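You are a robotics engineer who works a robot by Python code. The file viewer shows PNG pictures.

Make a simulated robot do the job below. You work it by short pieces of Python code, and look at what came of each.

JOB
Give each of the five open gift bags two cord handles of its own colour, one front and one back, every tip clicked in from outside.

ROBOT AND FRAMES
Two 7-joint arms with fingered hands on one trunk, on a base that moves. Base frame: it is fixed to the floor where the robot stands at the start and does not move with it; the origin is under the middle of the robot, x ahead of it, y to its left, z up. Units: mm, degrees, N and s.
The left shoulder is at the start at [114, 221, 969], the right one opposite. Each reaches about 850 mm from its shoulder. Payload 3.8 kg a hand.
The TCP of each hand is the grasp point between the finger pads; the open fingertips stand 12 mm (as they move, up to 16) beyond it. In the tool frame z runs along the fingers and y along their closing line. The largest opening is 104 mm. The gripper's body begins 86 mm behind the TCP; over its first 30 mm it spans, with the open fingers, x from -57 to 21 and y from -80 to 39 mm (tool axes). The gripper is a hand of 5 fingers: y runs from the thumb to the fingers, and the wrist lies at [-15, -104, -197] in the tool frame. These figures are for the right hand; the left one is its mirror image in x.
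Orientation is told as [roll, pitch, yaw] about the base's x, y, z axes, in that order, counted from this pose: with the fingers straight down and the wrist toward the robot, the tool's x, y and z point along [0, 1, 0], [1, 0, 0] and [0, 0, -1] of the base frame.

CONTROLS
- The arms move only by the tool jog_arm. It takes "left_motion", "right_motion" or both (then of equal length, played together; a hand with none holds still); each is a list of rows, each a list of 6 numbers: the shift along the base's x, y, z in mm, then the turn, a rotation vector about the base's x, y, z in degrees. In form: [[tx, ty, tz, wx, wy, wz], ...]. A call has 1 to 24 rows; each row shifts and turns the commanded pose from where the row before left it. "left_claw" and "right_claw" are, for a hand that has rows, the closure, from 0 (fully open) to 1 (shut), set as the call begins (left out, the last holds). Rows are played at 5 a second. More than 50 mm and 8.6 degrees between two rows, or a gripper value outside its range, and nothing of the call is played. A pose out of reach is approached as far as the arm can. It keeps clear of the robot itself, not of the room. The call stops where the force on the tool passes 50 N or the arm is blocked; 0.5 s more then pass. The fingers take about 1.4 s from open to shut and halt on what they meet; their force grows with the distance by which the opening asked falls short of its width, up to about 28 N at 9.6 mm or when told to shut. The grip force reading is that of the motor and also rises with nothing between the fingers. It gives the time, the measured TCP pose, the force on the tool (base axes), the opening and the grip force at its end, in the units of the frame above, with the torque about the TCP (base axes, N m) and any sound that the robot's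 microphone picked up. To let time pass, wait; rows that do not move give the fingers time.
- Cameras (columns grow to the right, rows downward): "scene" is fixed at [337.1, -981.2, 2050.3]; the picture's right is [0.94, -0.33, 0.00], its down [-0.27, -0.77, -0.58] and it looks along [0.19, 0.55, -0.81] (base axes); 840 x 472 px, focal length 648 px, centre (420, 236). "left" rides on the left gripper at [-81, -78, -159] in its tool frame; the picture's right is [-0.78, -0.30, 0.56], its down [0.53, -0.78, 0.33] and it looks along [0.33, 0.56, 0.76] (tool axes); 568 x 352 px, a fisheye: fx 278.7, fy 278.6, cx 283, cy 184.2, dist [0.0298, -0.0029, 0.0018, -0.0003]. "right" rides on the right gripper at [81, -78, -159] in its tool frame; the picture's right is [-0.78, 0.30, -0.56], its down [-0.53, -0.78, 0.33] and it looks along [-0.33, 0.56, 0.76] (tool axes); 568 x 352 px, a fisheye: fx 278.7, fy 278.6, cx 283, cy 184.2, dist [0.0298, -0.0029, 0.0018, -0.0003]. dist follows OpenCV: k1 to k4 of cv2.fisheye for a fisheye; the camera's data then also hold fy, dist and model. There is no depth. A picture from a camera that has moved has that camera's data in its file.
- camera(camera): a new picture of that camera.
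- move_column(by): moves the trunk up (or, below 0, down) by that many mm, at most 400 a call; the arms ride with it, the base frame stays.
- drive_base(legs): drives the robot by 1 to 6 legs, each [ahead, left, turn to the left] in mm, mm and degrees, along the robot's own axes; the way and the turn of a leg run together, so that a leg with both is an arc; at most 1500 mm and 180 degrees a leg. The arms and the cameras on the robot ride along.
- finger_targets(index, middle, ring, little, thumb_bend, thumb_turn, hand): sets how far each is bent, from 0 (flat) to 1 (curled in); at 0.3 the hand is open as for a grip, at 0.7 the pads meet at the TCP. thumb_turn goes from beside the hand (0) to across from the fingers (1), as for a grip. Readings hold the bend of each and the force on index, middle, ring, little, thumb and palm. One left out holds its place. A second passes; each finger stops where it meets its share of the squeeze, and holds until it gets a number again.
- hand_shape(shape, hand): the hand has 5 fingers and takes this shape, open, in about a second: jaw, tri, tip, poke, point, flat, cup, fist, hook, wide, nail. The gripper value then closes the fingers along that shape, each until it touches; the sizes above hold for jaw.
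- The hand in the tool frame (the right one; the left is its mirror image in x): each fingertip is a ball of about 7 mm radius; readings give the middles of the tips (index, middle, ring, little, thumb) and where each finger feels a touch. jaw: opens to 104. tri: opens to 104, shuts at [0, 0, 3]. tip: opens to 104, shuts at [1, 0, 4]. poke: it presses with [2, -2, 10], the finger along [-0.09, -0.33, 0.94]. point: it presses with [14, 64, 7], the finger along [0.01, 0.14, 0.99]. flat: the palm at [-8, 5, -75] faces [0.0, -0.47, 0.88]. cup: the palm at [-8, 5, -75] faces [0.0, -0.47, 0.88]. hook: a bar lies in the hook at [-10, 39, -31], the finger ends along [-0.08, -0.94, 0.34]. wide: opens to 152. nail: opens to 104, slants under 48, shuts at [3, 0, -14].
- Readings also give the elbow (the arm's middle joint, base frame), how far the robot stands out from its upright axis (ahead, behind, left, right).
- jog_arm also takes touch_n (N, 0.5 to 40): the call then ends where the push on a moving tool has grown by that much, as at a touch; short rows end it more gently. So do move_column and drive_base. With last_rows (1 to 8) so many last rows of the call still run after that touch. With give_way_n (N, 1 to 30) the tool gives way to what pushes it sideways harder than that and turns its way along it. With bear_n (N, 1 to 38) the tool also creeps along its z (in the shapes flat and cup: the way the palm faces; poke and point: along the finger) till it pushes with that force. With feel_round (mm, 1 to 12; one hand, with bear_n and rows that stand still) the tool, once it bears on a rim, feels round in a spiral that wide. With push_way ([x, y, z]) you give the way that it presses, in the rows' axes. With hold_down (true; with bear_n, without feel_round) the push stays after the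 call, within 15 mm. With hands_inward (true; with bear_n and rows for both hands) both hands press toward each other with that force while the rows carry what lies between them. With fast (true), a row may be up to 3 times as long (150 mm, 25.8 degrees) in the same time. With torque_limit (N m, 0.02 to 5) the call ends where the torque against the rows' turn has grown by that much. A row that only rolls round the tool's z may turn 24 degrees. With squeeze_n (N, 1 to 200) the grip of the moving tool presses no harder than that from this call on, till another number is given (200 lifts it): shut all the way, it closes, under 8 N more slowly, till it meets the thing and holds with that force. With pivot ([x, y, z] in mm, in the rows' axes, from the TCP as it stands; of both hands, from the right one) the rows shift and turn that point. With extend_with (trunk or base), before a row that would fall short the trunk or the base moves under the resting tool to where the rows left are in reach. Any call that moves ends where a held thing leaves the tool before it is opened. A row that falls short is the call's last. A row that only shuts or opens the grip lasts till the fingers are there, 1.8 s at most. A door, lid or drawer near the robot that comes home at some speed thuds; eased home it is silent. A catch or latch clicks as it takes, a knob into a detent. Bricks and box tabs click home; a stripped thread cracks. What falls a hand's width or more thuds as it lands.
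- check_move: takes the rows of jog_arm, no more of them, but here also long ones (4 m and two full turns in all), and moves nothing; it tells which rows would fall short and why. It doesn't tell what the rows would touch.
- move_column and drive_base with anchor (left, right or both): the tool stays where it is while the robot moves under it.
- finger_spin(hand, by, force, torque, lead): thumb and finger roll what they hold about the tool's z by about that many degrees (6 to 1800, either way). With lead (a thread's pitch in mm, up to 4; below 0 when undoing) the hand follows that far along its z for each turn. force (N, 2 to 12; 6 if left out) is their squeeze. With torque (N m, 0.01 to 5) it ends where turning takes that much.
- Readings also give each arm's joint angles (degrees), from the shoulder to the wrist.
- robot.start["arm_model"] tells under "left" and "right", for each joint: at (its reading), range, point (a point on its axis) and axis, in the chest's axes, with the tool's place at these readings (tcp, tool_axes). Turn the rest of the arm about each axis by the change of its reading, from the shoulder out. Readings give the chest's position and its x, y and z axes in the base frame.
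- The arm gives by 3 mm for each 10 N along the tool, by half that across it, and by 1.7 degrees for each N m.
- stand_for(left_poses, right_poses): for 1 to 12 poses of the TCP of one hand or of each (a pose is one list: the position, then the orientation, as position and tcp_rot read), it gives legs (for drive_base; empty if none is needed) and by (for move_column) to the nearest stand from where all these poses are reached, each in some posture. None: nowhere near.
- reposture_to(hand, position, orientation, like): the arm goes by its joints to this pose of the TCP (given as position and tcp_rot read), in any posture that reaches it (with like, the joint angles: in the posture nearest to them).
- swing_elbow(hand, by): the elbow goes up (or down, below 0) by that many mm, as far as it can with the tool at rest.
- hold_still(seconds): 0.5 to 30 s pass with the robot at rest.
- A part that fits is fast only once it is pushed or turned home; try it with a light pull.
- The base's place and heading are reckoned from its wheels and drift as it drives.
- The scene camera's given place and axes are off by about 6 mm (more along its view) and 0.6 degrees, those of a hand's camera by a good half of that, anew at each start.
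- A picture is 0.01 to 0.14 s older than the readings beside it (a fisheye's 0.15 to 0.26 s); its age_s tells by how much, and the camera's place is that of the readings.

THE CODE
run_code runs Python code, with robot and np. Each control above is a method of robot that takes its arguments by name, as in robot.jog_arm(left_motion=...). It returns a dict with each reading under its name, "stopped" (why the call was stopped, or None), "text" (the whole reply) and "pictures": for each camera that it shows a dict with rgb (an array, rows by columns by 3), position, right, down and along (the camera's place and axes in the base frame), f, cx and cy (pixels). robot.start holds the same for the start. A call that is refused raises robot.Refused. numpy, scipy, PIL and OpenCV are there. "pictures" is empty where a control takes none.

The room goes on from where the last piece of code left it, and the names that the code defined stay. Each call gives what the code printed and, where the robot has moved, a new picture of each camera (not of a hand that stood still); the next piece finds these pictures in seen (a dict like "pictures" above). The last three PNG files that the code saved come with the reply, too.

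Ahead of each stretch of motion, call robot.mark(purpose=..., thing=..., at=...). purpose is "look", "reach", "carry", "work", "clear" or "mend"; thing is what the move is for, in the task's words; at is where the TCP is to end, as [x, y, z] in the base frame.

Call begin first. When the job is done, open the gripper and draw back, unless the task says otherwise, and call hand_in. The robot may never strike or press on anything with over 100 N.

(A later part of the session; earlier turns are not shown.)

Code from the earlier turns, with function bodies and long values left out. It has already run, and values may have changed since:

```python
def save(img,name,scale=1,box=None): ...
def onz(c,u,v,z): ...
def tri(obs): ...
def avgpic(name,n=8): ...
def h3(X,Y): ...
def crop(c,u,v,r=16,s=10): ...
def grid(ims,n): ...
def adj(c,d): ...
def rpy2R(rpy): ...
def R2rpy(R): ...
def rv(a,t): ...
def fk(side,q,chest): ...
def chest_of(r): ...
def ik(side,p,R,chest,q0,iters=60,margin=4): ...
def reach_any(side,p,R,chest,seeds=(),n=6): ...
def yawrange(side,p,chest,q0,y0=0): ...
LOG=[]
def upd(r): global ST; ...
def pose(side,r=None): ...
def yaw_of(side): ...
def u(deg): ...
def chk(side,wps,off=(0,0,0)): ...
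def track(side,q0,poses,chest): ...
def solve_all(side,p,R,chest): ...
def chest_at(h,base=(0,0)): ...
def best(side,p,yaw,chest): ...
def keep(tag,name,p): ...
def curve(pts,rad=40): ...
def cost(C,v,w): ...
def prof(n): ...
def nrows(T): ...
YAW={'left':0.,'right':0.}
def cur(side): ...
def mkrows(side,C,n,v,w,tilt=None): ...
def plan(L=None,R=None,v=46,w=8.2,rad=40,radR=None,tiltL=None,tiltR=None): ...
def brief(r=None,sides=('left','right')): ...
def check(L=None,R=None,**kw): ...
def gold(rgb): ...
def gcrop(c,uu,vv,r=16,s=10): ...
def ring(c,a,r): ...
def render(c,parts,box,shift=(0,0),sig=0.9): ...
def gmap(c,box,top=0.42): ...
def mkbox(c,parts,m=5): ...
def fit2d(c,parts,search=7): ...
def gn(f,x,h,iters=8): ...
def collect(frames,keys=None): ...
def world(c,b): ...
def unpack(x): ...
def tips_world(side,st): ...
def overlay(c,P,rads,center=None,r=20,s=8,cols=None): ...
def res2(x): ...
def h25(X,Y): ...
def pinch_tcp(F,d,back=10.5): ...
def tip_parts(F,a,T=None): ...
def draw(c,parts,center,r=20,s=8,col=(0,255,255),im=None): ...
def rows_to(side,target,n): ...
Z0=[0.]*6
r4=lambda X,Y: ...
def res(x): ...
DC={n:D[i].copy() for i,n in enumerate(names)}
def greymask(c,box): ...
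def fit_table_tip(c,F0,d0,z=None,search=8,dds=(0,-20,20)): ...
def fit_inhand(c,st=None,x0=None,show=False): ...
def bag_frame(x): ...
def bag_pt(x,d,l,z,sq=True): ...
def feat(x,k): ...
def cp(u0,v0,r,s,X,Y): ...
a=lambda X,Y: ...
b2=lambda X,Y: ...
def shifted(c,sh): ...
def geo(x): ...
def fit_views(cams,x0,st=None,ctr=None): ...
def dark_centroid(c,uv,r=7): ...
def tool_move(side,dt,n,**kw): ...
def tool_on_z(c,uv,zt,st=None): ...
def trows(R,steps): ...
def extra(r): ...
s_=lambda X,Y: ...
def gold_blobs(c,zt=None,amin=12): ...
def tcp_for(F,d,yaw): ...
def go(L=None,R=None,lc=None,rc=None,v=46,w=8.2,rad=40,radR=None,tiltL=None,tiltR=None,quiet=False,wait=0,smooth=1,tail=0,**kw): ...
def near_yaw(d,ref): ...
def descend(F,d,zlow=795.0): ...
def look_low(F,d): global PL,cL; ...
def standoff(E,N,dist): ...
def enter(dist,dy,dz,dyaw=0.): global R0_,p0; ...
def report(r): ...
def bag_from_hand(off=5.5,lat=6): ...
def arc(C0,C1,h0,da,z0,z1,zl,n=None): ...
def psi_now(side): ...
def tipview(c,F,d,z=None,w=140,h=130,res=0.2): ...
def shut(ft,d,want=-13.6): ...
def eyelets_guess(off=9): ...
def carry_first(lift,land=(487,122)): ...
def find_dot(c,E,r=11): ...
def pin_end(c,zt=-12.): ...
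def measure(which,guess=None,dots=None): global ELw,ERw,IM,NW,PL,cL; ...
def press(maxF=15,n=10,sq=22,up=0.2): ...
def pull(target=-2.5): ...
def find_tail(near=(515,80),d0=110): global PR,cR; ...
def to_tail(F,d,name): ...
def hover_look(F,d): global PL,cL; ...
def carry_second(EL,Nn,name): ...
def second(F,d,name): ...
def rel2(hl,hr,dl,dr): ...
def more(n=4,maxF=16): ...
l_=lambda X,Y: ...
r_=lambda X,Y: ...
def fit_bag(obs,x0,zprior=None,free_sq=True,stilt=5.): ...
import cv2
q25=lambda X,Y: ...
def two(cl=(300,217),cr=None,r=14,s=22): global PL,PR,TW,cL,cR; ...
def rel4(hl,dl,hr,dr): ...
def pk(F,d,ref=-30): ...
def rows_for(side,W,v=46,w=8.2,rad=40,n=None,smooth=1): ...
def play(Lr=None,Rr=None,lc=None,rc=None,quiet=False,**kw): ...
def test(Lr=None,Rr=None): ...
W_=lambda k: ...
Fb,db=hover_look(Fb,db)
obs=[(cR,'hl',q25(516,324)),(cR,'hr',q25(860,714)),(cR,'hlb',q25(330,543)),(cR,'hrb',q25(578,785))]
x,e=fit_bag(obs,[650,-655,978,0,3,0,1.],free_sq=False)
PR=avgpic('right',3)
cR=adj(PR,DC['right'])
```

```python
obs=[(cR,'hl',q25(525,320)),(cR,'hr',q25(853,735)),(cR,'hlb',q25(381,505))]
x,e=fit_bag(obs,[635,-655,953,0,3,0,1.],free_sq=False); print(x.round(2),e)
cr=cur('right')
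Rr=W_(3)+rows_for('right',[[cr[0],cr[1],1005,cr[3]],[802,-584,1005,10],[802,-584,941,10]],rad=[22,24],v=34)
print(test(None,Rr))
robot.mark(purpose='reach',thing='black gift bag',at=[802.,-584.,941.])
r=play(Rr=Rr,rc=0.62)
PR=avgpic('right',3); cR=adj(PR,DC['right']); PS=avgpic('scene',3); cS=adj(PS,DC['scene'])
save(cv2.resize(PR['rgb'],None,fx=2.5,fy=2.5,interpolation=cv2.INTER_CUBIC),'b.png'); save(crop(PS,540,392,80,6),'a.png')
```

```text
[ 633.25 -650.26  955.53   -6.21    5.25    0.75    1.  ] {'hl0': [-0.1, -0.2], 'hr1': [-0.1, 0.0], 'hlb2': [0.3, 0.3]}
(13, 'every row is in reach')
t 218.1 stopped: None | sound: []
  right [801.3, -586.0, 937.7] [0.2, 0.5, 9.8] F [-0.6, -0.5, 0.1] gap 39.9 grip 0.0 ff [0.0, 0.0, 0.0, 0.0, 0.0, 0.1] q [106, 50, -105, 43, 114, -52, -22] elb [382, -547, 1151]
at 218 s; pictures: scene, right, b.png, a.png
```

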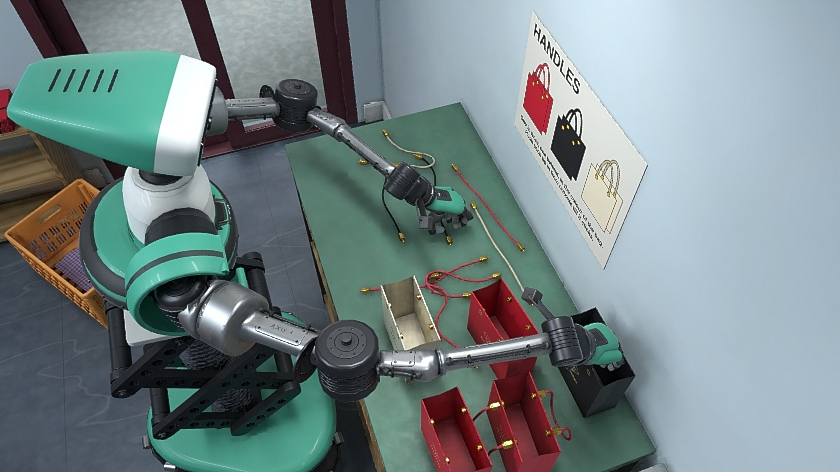

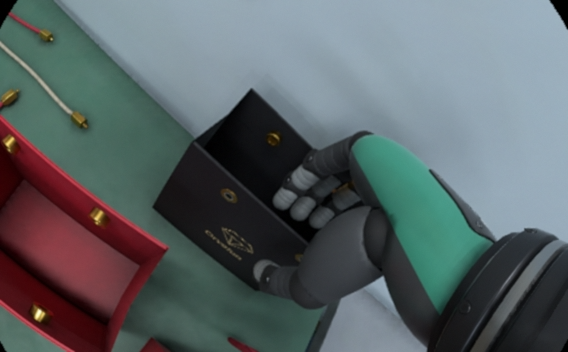

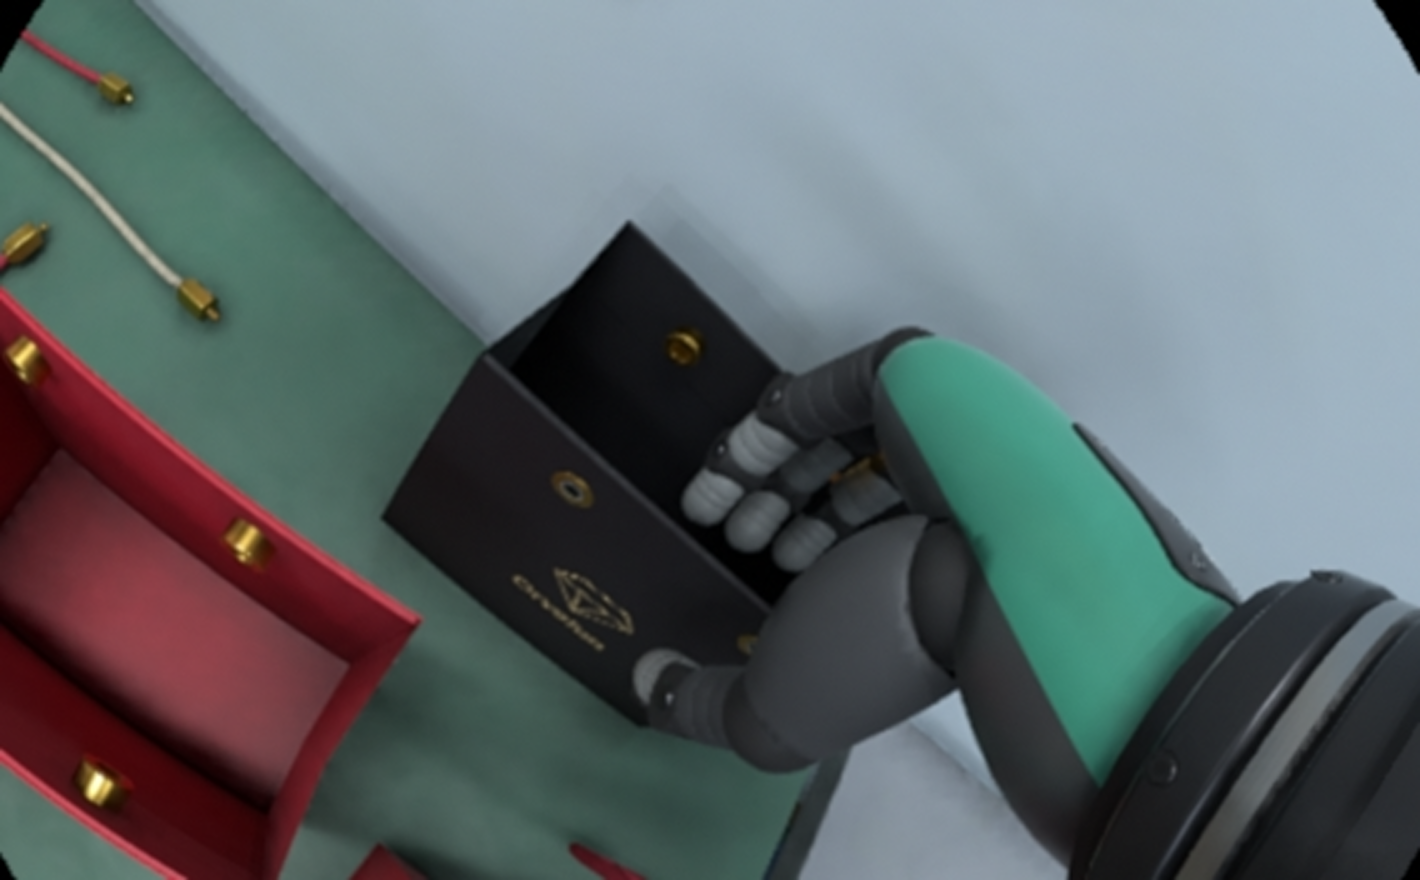

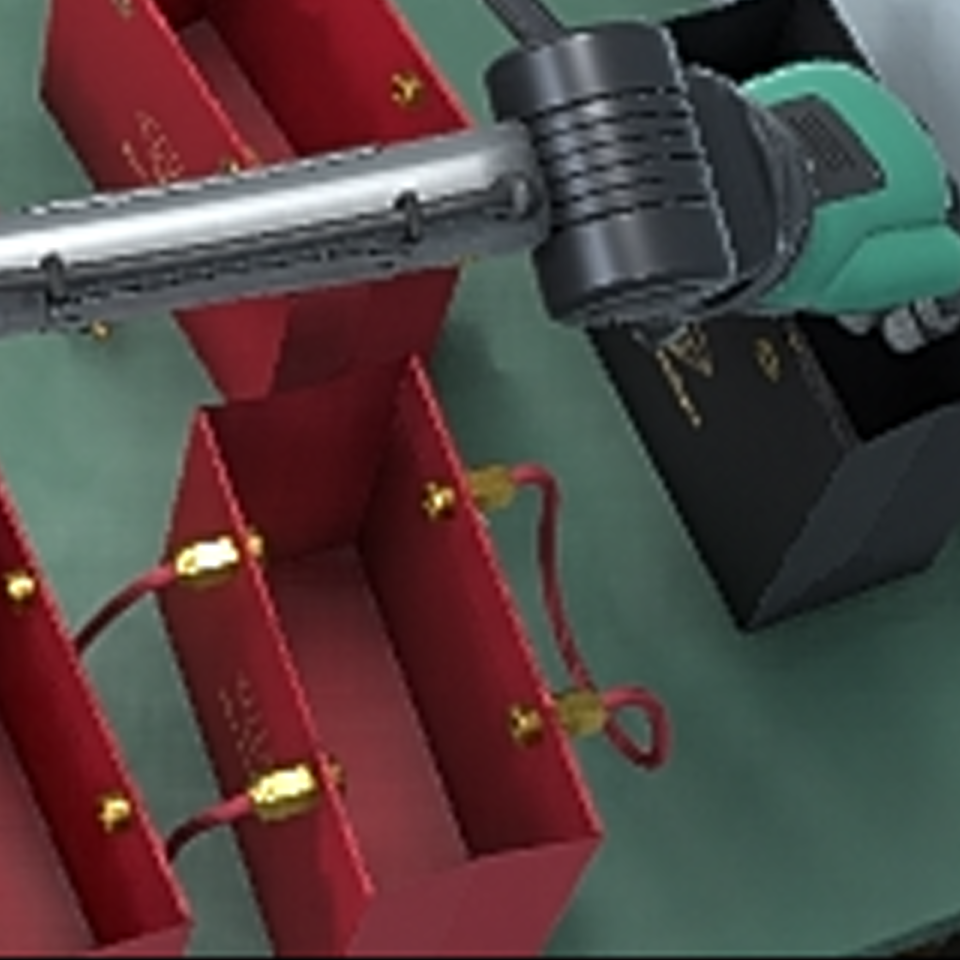

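```python
THING='black cord handle'
t=tcp_for(Fb,db,near_yaw(db,0)); robot.mark(purpose='reach',thing=THING,at=[float(t[0]),float(t[1]),792.5])
Fb,db,ft=descend(Fb,db)
ok=(-17.5<ft[0]<-9.5 and abs(ft[1]+1)<4.5) and shut(ft,db); print(ok)
```

```text
t 220.2 stopped: None | sound: []
  left [704.3, -156.3, 793.1] [-0.2, -0.2, -2.5] F [-0.5, 1.3, 3.0] gap 23.4 grip 0.1 ff [2.5, 0.0, 0.0, 0.1, 0.5, 0.0] q [75, 15, -82, 81, 33, -72, 69] elb [435, 152, 1013]
[0.09, 0.31, 2.61]
tip [ 702.5 -170.4  806.5] -92.5 q 0.98 face in tool [-14.2  -1.1 -13.4] dyaw -0.0
shut: gap 10.7 ff 4.3 3.0 [[-5.8, 7.4, -12.1], None, None, None, [-2.6, -8.3, -13.0]]
True
at 222 s; pictures: scene, left, a.png
```

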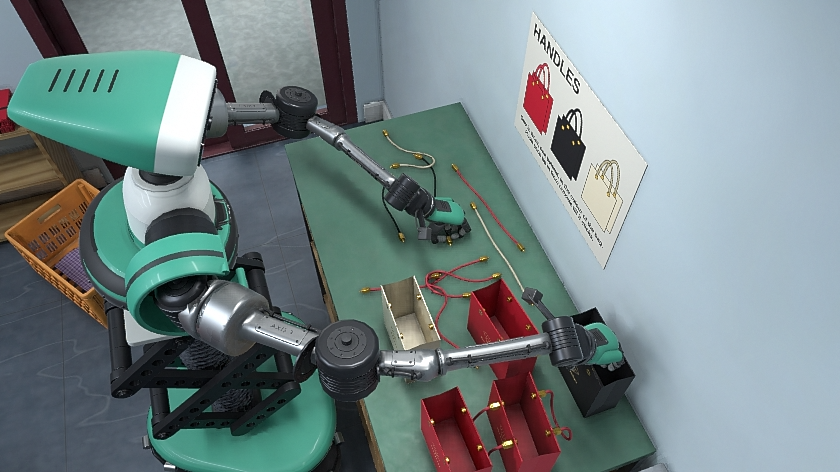

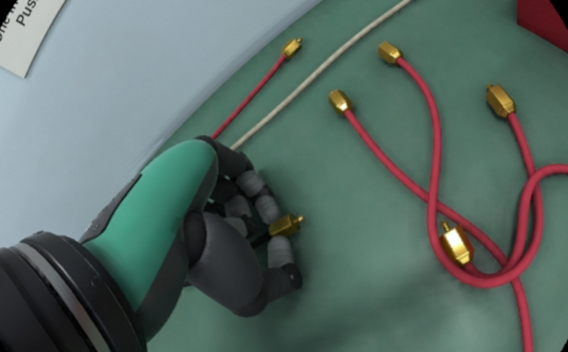

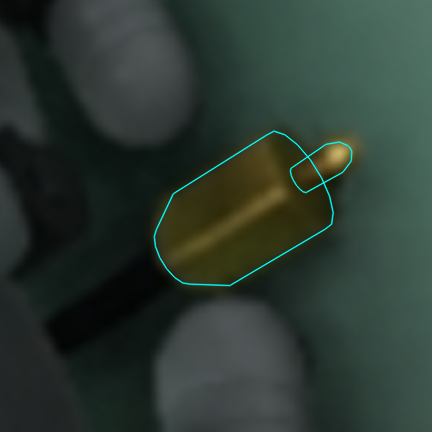

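```python
robot.mark(purpose='carry',thing='black cord handle and black gift bag',at=[487.,122.,1050.])
r=play([[0,0,8,0,0,0]]*3,[[0.5,0.5,2.5,0,0,0],Z0,Z0],rc=1)
ff=r['left_finger forces']; fr=r['right_finger forces']
Lr=rows_for('left',[[704,-150,900,-3],[695,40,1115,-15],[497,125,1115,-32],[487,122,1050,-35]],rad=[60,60,50],smooth=4)
cr=cur('right')
Rr=rows_for('right',[[cr[0],cr[1]+3,978,cr[3]],[797,-225,980,18],[512,-154,978,55]],rad=[18,100],n=len(Lr)-1,smooth=2)
print(test(Lr,Rr))
if min(ff[0],ff[4])>2 and r['left_finger_gap']>5.5 and fr[4]>15:
    r=play(Lr,Rr)
    PR=avgpic('right',3); cR=adj(PR,DC['right']); save(cv2.resize(PR['rgb'],None,fx=2.5,fy=2.5,interpolation=cv2.INTER_CUBIC),'b.png')
```

```text
t 222.7 stopped: stopped in row 3 (left hand): the held thing left the tool; the commanded pose is now the measured one | sound: []
  left [705.5, -156.6, 805.7] [0.0, -0.1, -3.0] F [0.1, 1.0, -0.1] gap 0.0 grip 1.1 ff [0.1, 0.0, 0.0, 0.0, 0.0, 0.0] q [76, 16, -81, 82, 34, -73, 68] elb [439, 152, 1019]
  right [801.5, -585.8, 939.0] [0.2, 0.5, 9.8] F [0.0, 0.0, -0.2] gap 17.0 grip 0.1 ff [0.0, 0.0, 0.2, 0.1, 0.0, 0.0] q [106, 50, -105, 43, 113, -53, -22] elb [380, -549, 1150]
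(18, 'every row is in reach')
at 223 s; pictures: scene, right, left
```

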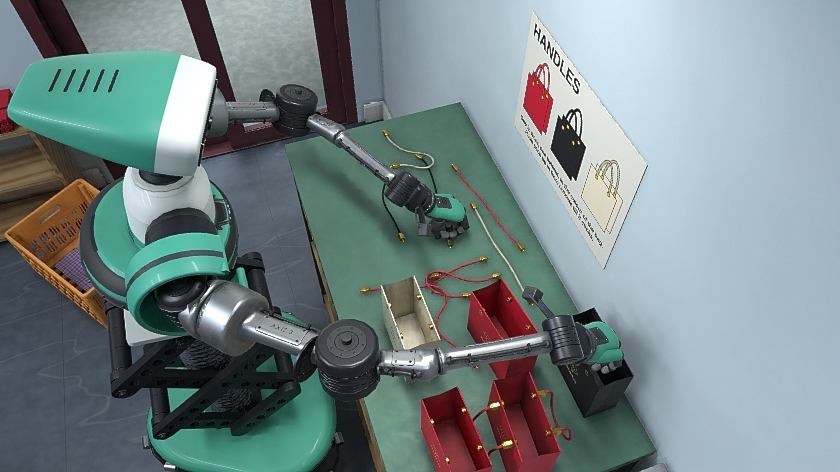

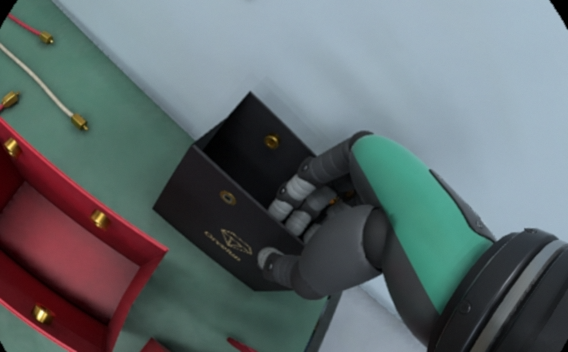

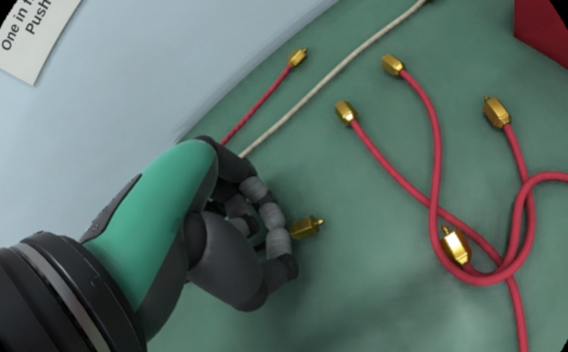

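```python
prev=None
for i,l in enumerate(LOG):
    if 'left_position' not in l: continue
    z=l['left_position'][2]
    if z<830 and l['left_finger_gap']<16:
        print(i,l['clock'],l['left_position'],l['left_tcp_rot'],'F',l.get('left_mean force',l['left_wrist_force']),'gap',l['left_finger_gap'],'ff',l['left_finger forces'][0],l['left_finger forces'][4],'tips',l['left_fingertips'][0],l['left_fingertips'][4],'touch',(l.get('left_touch') or [0]*5)[0],(l.get('left_touch') or [0]*5)[4])
PL=avgpic('left',3); cL=adj(PL,DC['left']); F2,d2,q=fit_table_tip(cL,Fb+8*u(db),db,search=10); print(F2,d2,q)
save(draw(cL,tip_parts(F2,u(d2)),np.array([290,228]),40,8),'a.png')
```

```text
6 18.9 [735.2, -80.9, 814.4] [-19.9, -0.2, -0.1] F [0.27, 0.14, 1.35] gap 0.2 ff 0.0 0.0 tips [-2.0, 1.6, 4.0] [4.2, -4.9, 2.5] touch 0 0
14 38.1 [744.0, 13.2, 793.2] [0.0, -0.1, 59.9] F [0.56, 0.48, 2.54] gap 10.2 ff 5.9 3.6 tips [-3.4, 11.2, -14.0] [-2.6, -13.8, -15.7] touch [-4.2, 9.1, -11.0] [-3.5, -7.8, -12.8]
17 42.3 [739.5, 14.7, 792.3] [0.0, -0.1, 57.4] F [0.17, 0.5, 3.05] gap 10.8 ff 5.1 3.4 tips [-3.4, 11.3, -15.3] [-2.4, -12.7, -16.0] touch [-3.6, 9.0, -11.8] [-2.8, -8.3, -13.6]
35 83.1 [526.6, 63.1, 791.3] [-0.2, 0.2, -158.8] F [-0.89, -0.65, 2.66] gap 10.4 ff 3.6 2.9 tips [-4.0, 10.9, -13.8] [-3.1, -13.4, -16.5] touch [-3.9, 7.5, -11.6] [-2.8, -7.9, -12.2]
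36 84.0 [525.8, 62.6, 808.9] [-0.2, 0.3, -158.8] F [0.2, 0.6, -0.2] gap 8.1 ff 3.4 3.3 tips [-4.3, 9.9, -14.5] [-3.1, -13.4, -16.5] touch [-2.5, 5.3, -9.9] [-4.9, -7.1, -11.2]
54 124.8 [655.6, 98.0, 791.9] [-0.1, 0.0, -67.4] F [0.35, -0.91, 2.35] gap 8.5 ff 1.2 0.0 tips [-4.0, 8.1, -15.2] [-2.4, -11.9, -15.7] touch [-6.7, 11.2, -9.2] None
55 125.8 [654.9, 97.9, 807.6] [-0.1, 0.0, -67.4] F [0.4, 0.3, 0.8] gap 0.0 ff 0.0 0.0 tips [-5.0, 4.6, -13.7] [-2.5, -7.1, -15.4] touch 0 0
58 137.3 [757.9, -34.3, 797.7] [0.1, 0.1, 0.1] F [0.3, 0.8, 0.9] gap 0.0 ff 0.1 0.0 tips [-3.9, 4.5, -12.7] [-2.1, -5.1, -13.5] touch None None
62 145.9 [767.8, -39.4, 794.0] [0.0, 0.2, -18.3] F [0.4, -0.18, 2.54] gap 11.7 ff 3.8 2.9 tips [-3.7, 11.0, -14.1] [-2.8, -14.1, -15.9] touch [-5.0, 8.1, -13.3] [-3.2, -8.4, -13.3]
63 147.6 [765.9, -38.6, 792.6] [0.0, 0.2, -18.3] F [-0.28, -0.28, 1.99] gap 9.8 ff 4.0 4.5 tips [-2.9, 10.4, -14.0] [-3.2, -13.6, -15.2] touch [-4.1, 6.0, -13.5] [-3.1, -7.6, -13.1]
64 149.5 [767.5, -37.4, 806.7] [0.1, 0.2, -18.3] F [0.3, 0.2, 0.0] gap 9.6 ff 2.3 2.5 tips [-2.7, 10.3, -14.0] [-2.7, -13.1, -15.6] touch [-2.8, 5.0, -13.5] [-3.1, -6.9, -14.2]
73 174.3 [527.4, 71.8, 792.3] [-0.3, 0.2, -157.2] F [-0.06, -0.24, 2.47] gap 10.6 ff 5.6 3.6 tips [-4.4, 10.4, -14.2] [-2.5, -13.6, -16.5] touch [-4.7, 8.5, -11.8] [-3.5, -8.0, -12.8]
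74 175.2 [527.6, 72.6, 808.6] [-0.2, 0.2, -157.2] F [0.6, -0.8, 0.1] gap 7.5 ff 3.6 3.8 tips [-3.5, 9.9, -14.1] [-2.8, -12.4, -15.2] touch [-2.9, 5.1, -11.6] [-2.5, -7.9, -12.8]
95 221.5 [703.8, -156.3, 792.8] [0.0, -0.3, -2.8] F [0.25, 0.11, 2.45] gap 10.7 ff 4.3 3.0 tips [-4.6, 11.9, -15.0] [-3.1, -13.7, -16.1] touch [-5.8, 7.4, -12.1] [-2.6, -8.3, -13.0]
96 222.7 [705.5, -156.6, 805.7] [0.0, -0.1, -3.0] F [0.1, 1.0, -0.1] gap 0.0 ff 0.1 0.0 tips [-4.6, 4.7, -13.6] [-3.5, -7.8, -14.2] touch 0 0
[ 700.0885903  -177.91768624  806.        ] -102.35808765930616 0.9844854195740038
at 223 s; pictures: a.png
```

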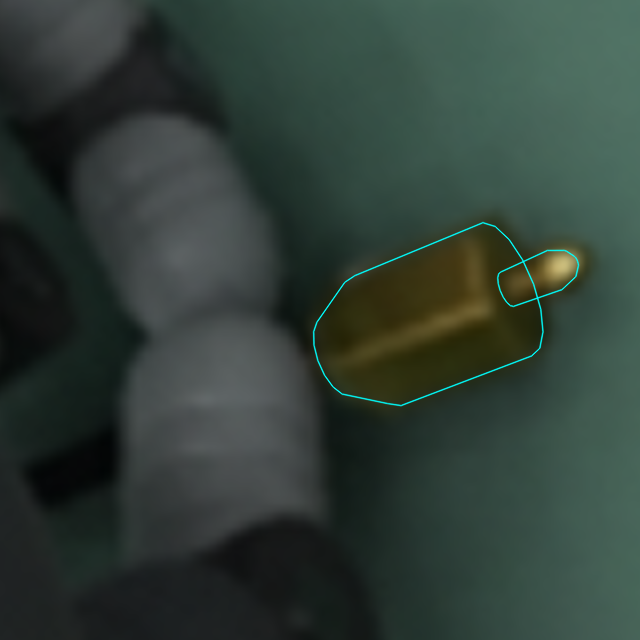

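```python
FACE=np.array([-12.6,-1.2,0.])
def shut(ft,d,want=-12.3):
    p,R=pose('left'); sh=R@np.array([ft[0]-want,np.clip(ft[1]+1.0,-3,3)*0.7,0]); dy=float(np.clip(near_yaw(d,YAW['left'])-YAW['left'],-8,8))
    if np.linalg.norm(sh)>2.2:
        upd(robot.jog_arm(left_motion=[[float(sh[0]),float(sh[1]),0,0,0,dy],Z0],bear_n=3)); sh*=0; dy=0.
    r=upd(robot.jog_arm(left_motion=[[float(sh[0]),float(sh[1]),0,0,0,dy]]+[Z0]*4,left_claw=1,squeeze_n=5,bear_n=3)); cur('left'); ff=r['left_finger forces']
    print('shut: gap',r['left_finger_gap'],'ff',ff[0],ff[4],r.get('left_touch'))
    return 7<r['left_finger_gap']<14 and min(ff[0],ff[4])>2
def inhand(show='a.png'):
    global PL,cL
    PL=avgpic('left',3); cL=adj(PL,DC['left']); pe,uv=pin_end(cL); print('pin end',pe.round(1))
    if show: save(crop(PL,287,228,32,10),show)
    return pe
Fb,db=F2,d2; yaw=near_yaw(db,0); t=tcp_for(Fb,db,yaw)
robot.mark(purpose='mend',thing=THING,at=[float(t[0]),float(t[1]),792.5])
r=go([[t[0],t[1],809,yaw]],lc=0.78,wait=1,v=10,w=5,quiet=True)
r=go([[t[0],t[1],795,yaw]],v=12,quiet=True)
r=upd(robot.jog_arm(left_motion=[Z0]*5,bear_n=3)); brief(r,('left',))
Fb,db,ft=look_low(Fb,db)
ok=(-16.5<ft[0]<-8.5 and abs(ft[1]+1)<4.5) and shut(ft,db); print(ok); pe=inhand('b.png')
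```

```text
t 227.0 stopped: None | sound: []
  left [704.7, -168.4, 792.2] [0.0, -0.3, -12.5] F [1.0, -0.2, 3.4] gap 23.2 grip 0.1 ff [3.3, 0.0, 0.0, 0.0, 0.6, 0.0] q [75, 16, -82, 81, 35, -66, 59] elb [436, 151, 1015]
tip [ 699.9 -178.4  805.6] -103.0 q 0.98 face in tool [-10.9  -2.4 -13.4] dyaw -0.7
shut: gap 10.4 ff 6.4 3.7 [[-4.1, 8.2, -11.2], None, None, None, [-2.2, -8.0, -13.0]]
True
pin end [-20.6  -0.5 -12. ]
at 229 s; pictures: scene, right, left, a.png, b.png
```

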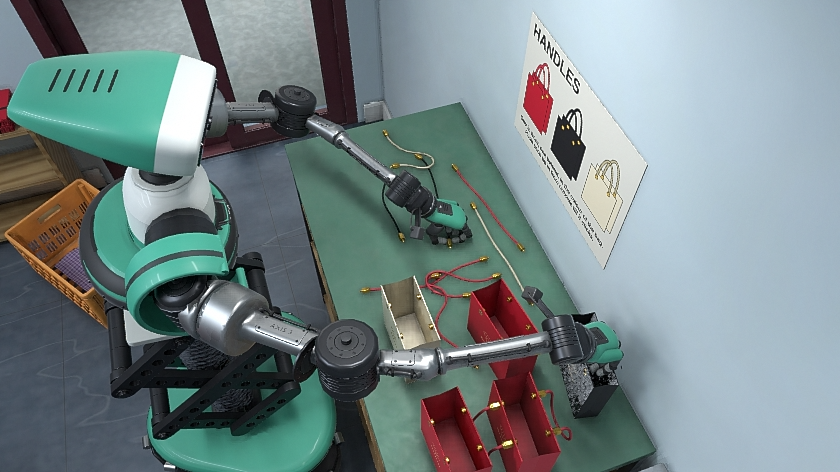

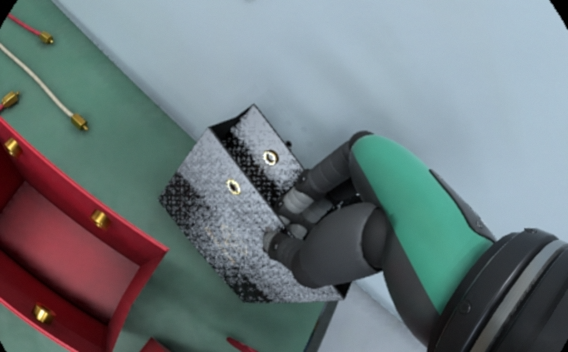

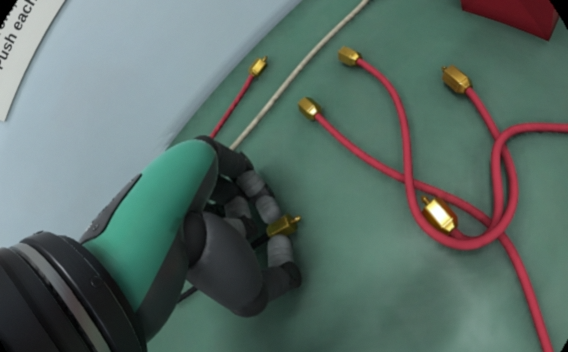

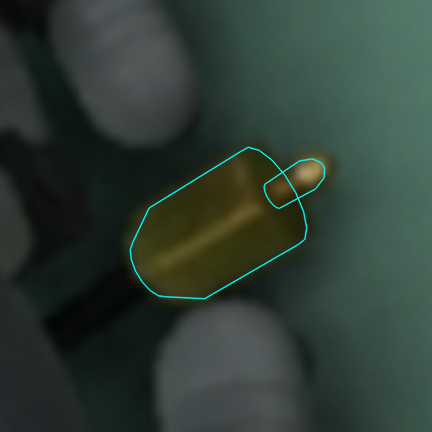

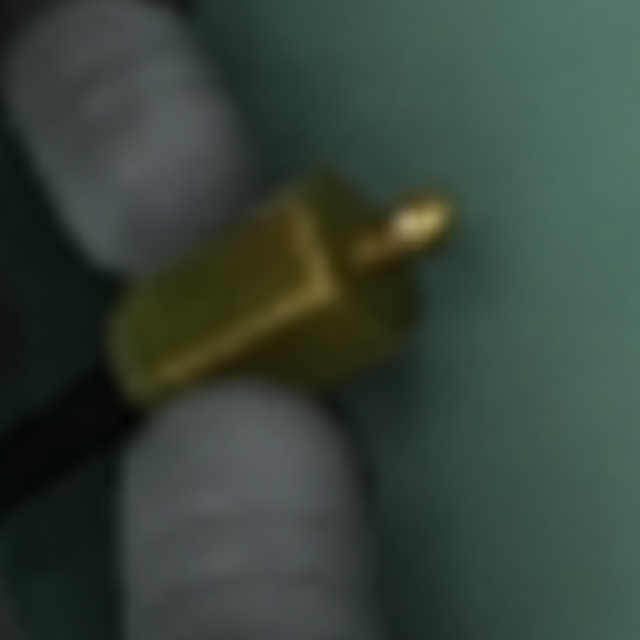

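```python
robot.mark(purpose='carry',thing='black cord handle and black gift bag',at=[487.,122.,1050.])
r=play([[0,0,8,0,0,0]]*2)
ff=r['left_finger forces']; fr=r['right_finger forces']; print(r['right_position'],fr,r.get('left_touch'))
Lr=rows_for('left',[[704,-160,900,-12],[695,40,1115,-18],[497,125,1115,-32],[487,122,1050,-35]],rad=[60,60,50],smooth=4)
cr=cur('right')
Rr=rows_for('right',[[cr[0],cr[1]+3,978,cr[3]],[797,-225,980,18],[512,-154,978,55]],rad=[18,100],n=len(Lr)-1,smooth=2)
print(test(Lr,Rr))
if min(ff[0],ff[4])>2 and r['left_finger_gap']>5.5 and fr[4]>15 and not r['stopped']:
    r=play(Lr,Rr)
    PR=avgpic('right',3); cR=adj(PR,DC['right']); save(cv2.resize(PR['rgb'],None,fx=2.5,fy=2.5,interpolation=cv2.INTER_CUBIC),'b.png'); pe=inhand()
```

```text
t 229.4 stopped: None | sound: []
  left [701.4, -165.0, 807.0] [0.0, 0.2, -13.0] F [-0.8, 0.5, -0.3] gap 7.3 grip 4.9 ff [3.6, 0.0, 0.0, 0.1, 3.8, 0.0] q [76, 17, -81, 83, 37, -68, 58] elb [438, 158, 1020]
[800.9, -586.3, 941.5] [16.4, 5.3, 3.3, 0.0, 25.0, 0.0] [[-2.9, 5.3, -11.7], None, None, None, [-3.9, -7.4, -13.2]]
(19, 'every row is in reach')
t 233.8 stopped: None | sound: []
  left [489.4, 122.2, 1049.8] [-0.2, -0.3, -35.1] F [0.0, 0.0, -0.2] gap 6.7 grip 5.0 ff [4.5, 0.0, 0.1, 0.1, 4.4, 0.1] q [80, 97, -46, 137, 104, -68, 10] elb [164, 390, 1155]
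  right [512.6, -151.5, 975.4] [0.2, 0.3, 55.1] F [0.6, 0.2, -0.1] gap 0.0 grip 26.6 ff [13.0, 6.0, 4.0, 0.0, 22.2, 0.0] q [128, 52, -110, 131, 89, -47, 28] elb [352, -551, 1218]
pin end [-22.4  -1.2 -12. ]
at 234 s; pictures: scene, right, left, b.png, a.png
```

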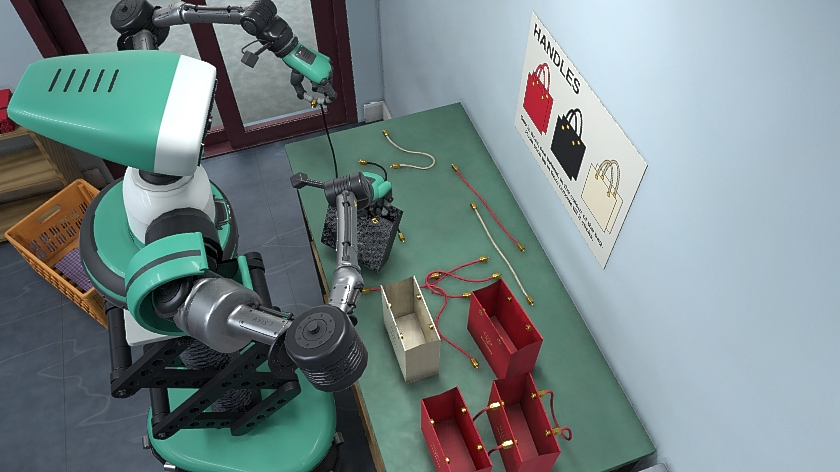

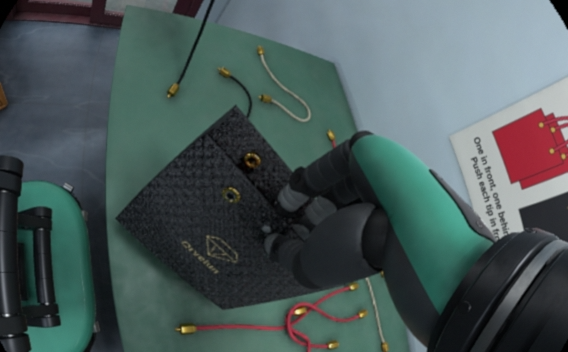

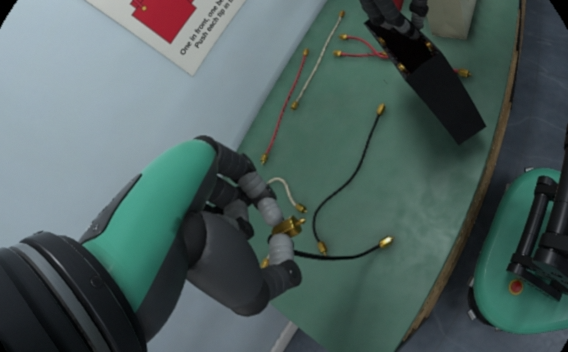

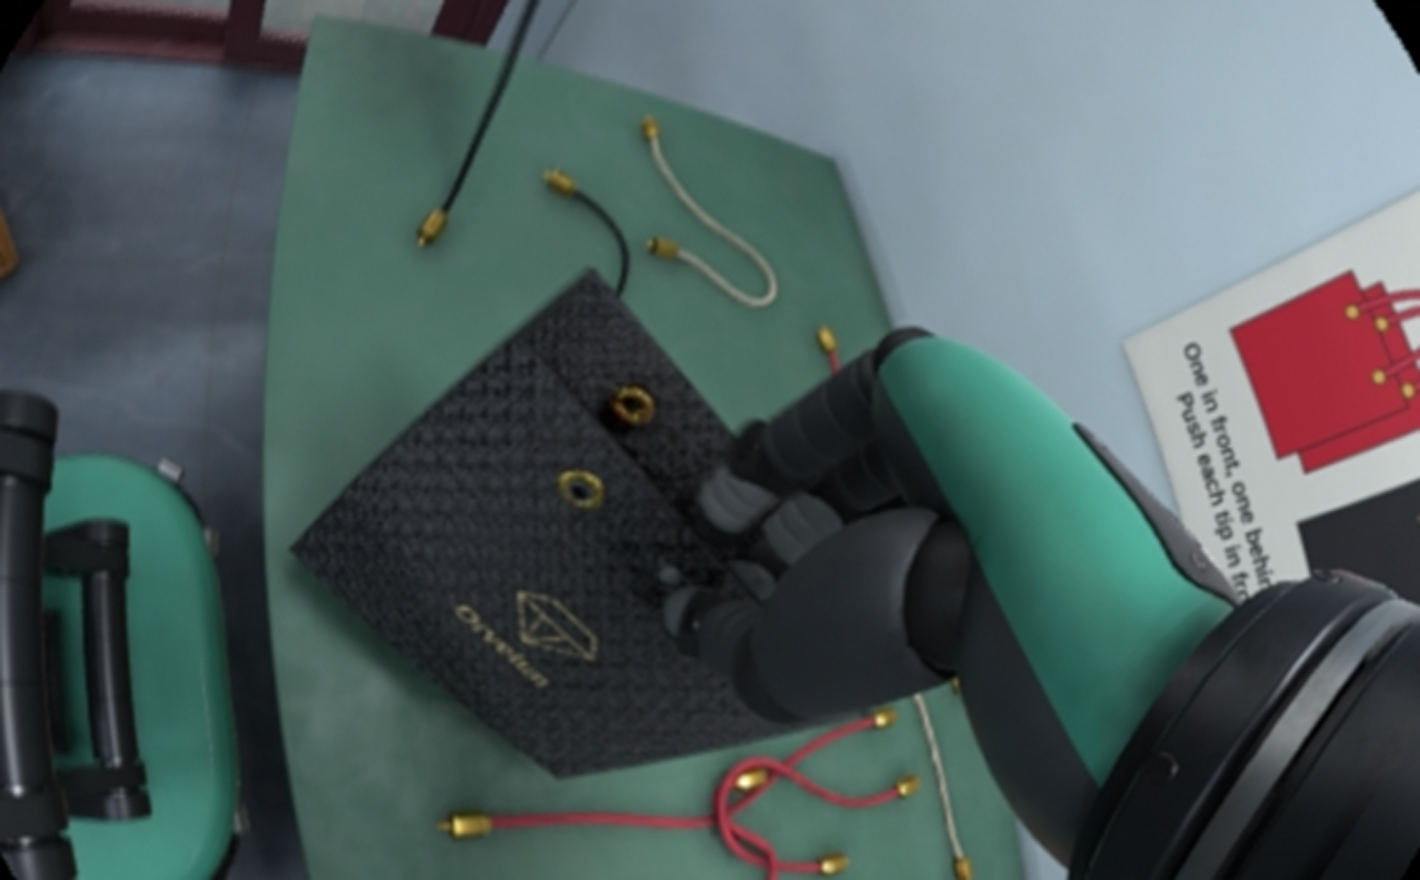

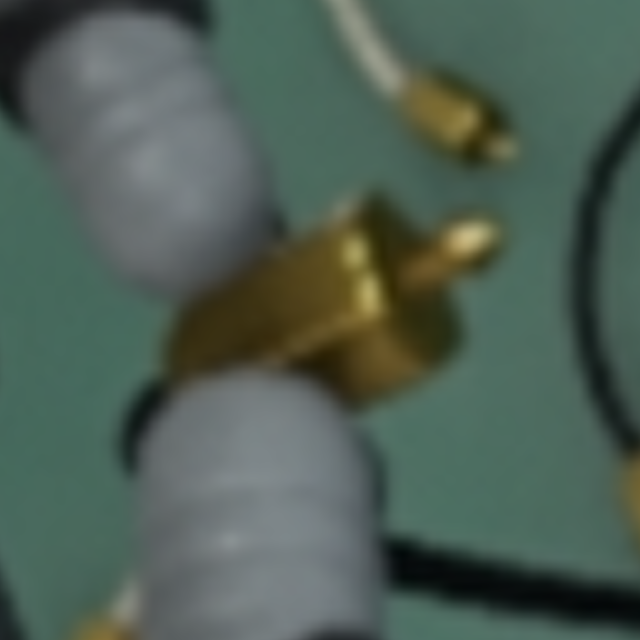

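```python
obs=[(cR,'hl',q25(524,340)),(cR,'hlb',q25(290,549)),(cR,'hrb',q25(558,777)),(cR,'ring_l',q25(580,490)),(cR,'hr',q25(958,682)),(cL,'hlb',(486,126)),(cL,'wlb',(459,144))]
x,e=fit_bag(obs,[512,-151,985,45,15,0,0.7],free_sq=True,stilt=50); print(x.round(2),e)
x1,e=fit_bag(obs[:4],[512,-151,985,45,15,0,0.7],free_sq=False,stilt=50); print(x1.round(2),e)
x1[6]=1
for k in('hlb','hrb','wlb','wrb'): print(k,feat(x1,k).round(1))
print(tri([(cR,q25(432,228)),(cL,(386,242))]),tri([(cR,q25(421,246)),(cL,(392,237))]))
for b in gold_blobs(cR): print(b[0].round(),b[1],b[2].round())
save(cv2.resize(PL['rgb'],None,fx=2.5,fy=2.5,interpolation=cv2.INTER_CUBIC),'b.png')
```

```text
[ 513.33 -146.54  986.81   47.26   16.89    8.59    0.68] {'hl0': [-0.5, -0.4], 'hlb1': [1.9, 0.8], 'hrb2': [1.3, -0.2], 'ring_l3': [2.0, -0.6], 'hr4': [-38.2, 9.2], 'hlb5': [0.6, -0.2], 'wlb6': [0.4, 0.9]}
[ 512.46 -147.07  986.38   46.95   16.88    8.88    0.7 ] {'hl0': [-1.2, -0.2], 'hlb1': [0.8, 0.2], 'hrb2': [-0.4, 0.1], 'ring_l3': [0.9, -0.1]}
hlb [ 413.7 -109.9  853.8]
hrb [ 517.4 -216.   831.6]
wlb [459.1 -61.3 833.6]
wrb [ 562.8 -167.4  811.4]
(array([494.89708849,  85.84344449, 806.28093342]), [[1.0, -0.1], [0.9, 0.4]]) (array([490.22813813,  75.18903781, 802.11759525]), [[1.6, -0.1], [1.5, 0.7]])
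[259.  51.] 37 [668. 220. 806.]
[224.  73.] 65 [583. 140. 806.]
[173.  90.] 85 [494.  87. 806.]
[265.  99.] 53 [658. 100. 806.]
[330. 136.] 52 [799.  43. 806.]
[253. 161.] 143 [611. -21. 806.]
[233. 194.] 98 [570. -72. 806.]
[354. 286.] 46 [ 762. -242.  806.]
[302. 311.] 41 [ 644. -249.  806.]
[363. 314.] 51 [ 770. -294.  806.]
[186. 329.] 161 [ 478. -232.  806.]
[333. 345.] 64 [ 689. -320.  806.]
[385. 347.] 52 [ 814. -378.  806.]
at 234 s; pictures: b.png
```

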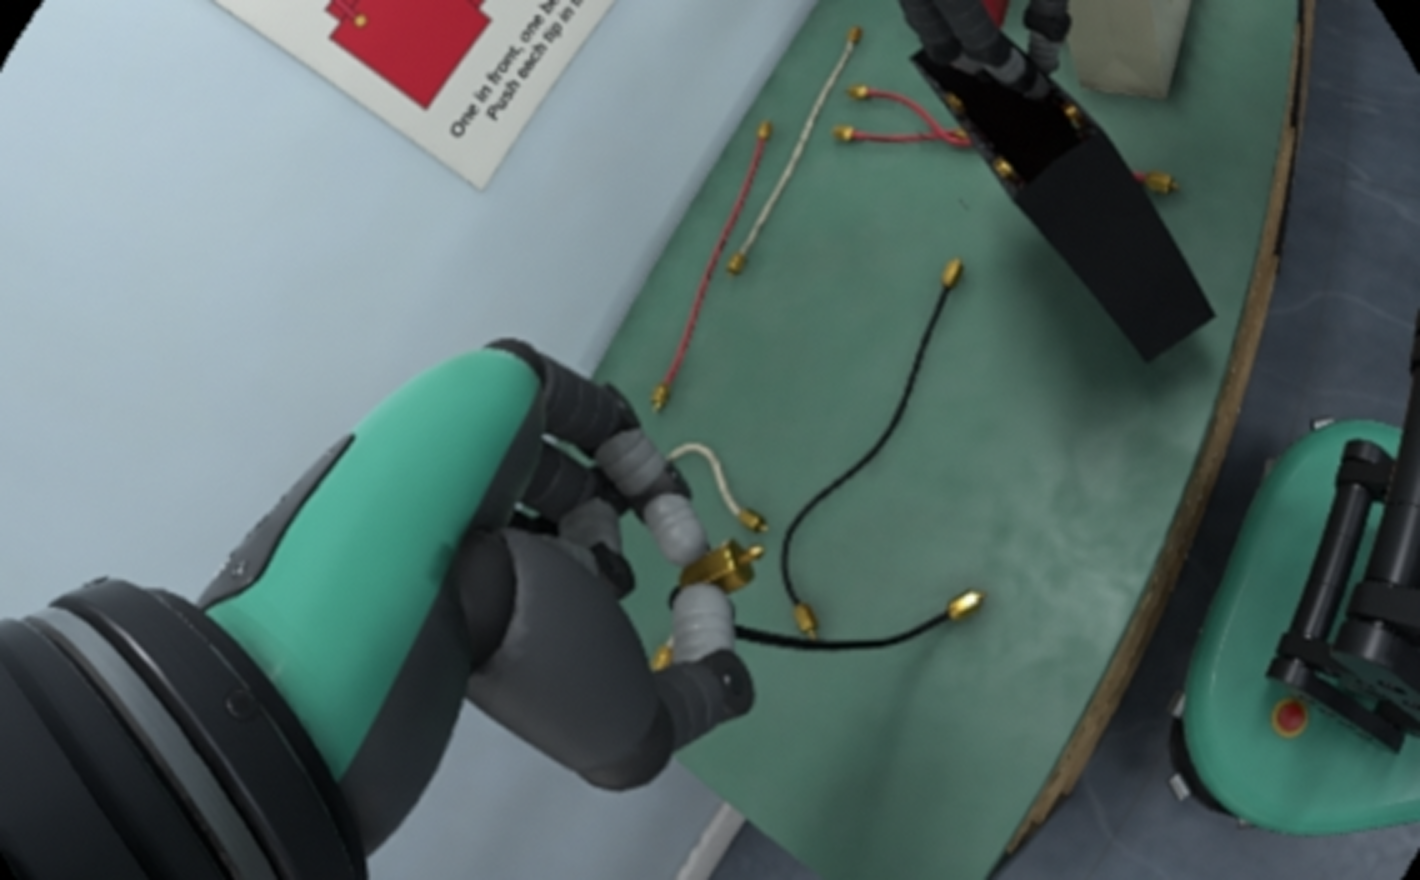

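```python
def land_rows(x,C,N,extra=0.08,push=1.0,v=13):
    """rows for the right hand that land a tilted hanging bag (fit x) with centre C and normal N"""
    c=cur('right'); o_,n,lv,up=bag_frame(x); B=np.array([n,lv,up]).T; g=B.T@(c[:3]-o_)
    K={'hlb':[0,75,-152],'hrb':[0,-75,-152],'wlb':[69.5,75,-152],'wrb':[69.5,-75,-152]}
    k=min(K,key=lambda k:(o_+B@K[k])[2]); kc=np.array(K[k],float)
    tgt=np.array([C[0],C[1],953])-34.75*u(N)+np.array([u(N),u(N+90),[0,0,1]]).T@kc; P=[]
    for s in np.linspace(1,0,9):
        y=np.array(x,float); y[3]=N; y[4]*=s; y[5]*=s; _,n2,l2,u2=bag_frame(y); P.append(tgt+np.array([n2,l2,u2]).T@(g-kc))
    P=np.array(P); P[:,:2]+=(P[:,:2]-P[-1,:2])*extra; P[-1,2]-=push
    yaw=c[3]+N-x[3]; W=[[P[0,0],P[0,1],max(P[0,2]+4,min(c[2],P[0,2]+10)),yaw]]+[[*p,yaw] for p in P[::2]]
    print('grip in bag',g.round(1),k,'path',np.round(W[0],1),np.round(W[-1],1))
    return W
Wl=land_rows(x1,(518,-137),45)
Rr=rows_for('right',Wl,v=13,rad=5); print(len(Rr))
robot.mark(purpose='carry',thing='black gift bag',at=[float(a) for a in Wl[-1][:3]])
r=play(Rr=Rr)
PR=avgpic('right',3); cR=adj(PR,DC['right']); save(cv2.resize(PR['rgb'],None,fx=2.5,fy=2.5,interpolation=cv2.INTER_CUBIC),'b.png')
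PL=avgpic('left',3); cL=adj(PL,DC['left']); save(crop(PL,420,90,90,5),'a.png')
```

```text
grip in bag [  0.2  -4.9 -10.8] wrb path [ 549.9 -146.5  975.    53.1] [ 497.  -164.9  941.2   53.1]
10
t 236.7 stopped: None | sound: []
  right [495.2, -164.3, 945.4] [-0.7, -0.5, 53.0] F [-1.3, 0.3, 5.4] gap 0.0 grip 26.4 ff [12.0, 5.9, 9.6, 0.0, 22.2, 0.0] q [128, 55, -115, 137, 78, -45, 35] elb [346, -567, 1208]
at 237 s; pictures: scene, right, b.png, a.png
```

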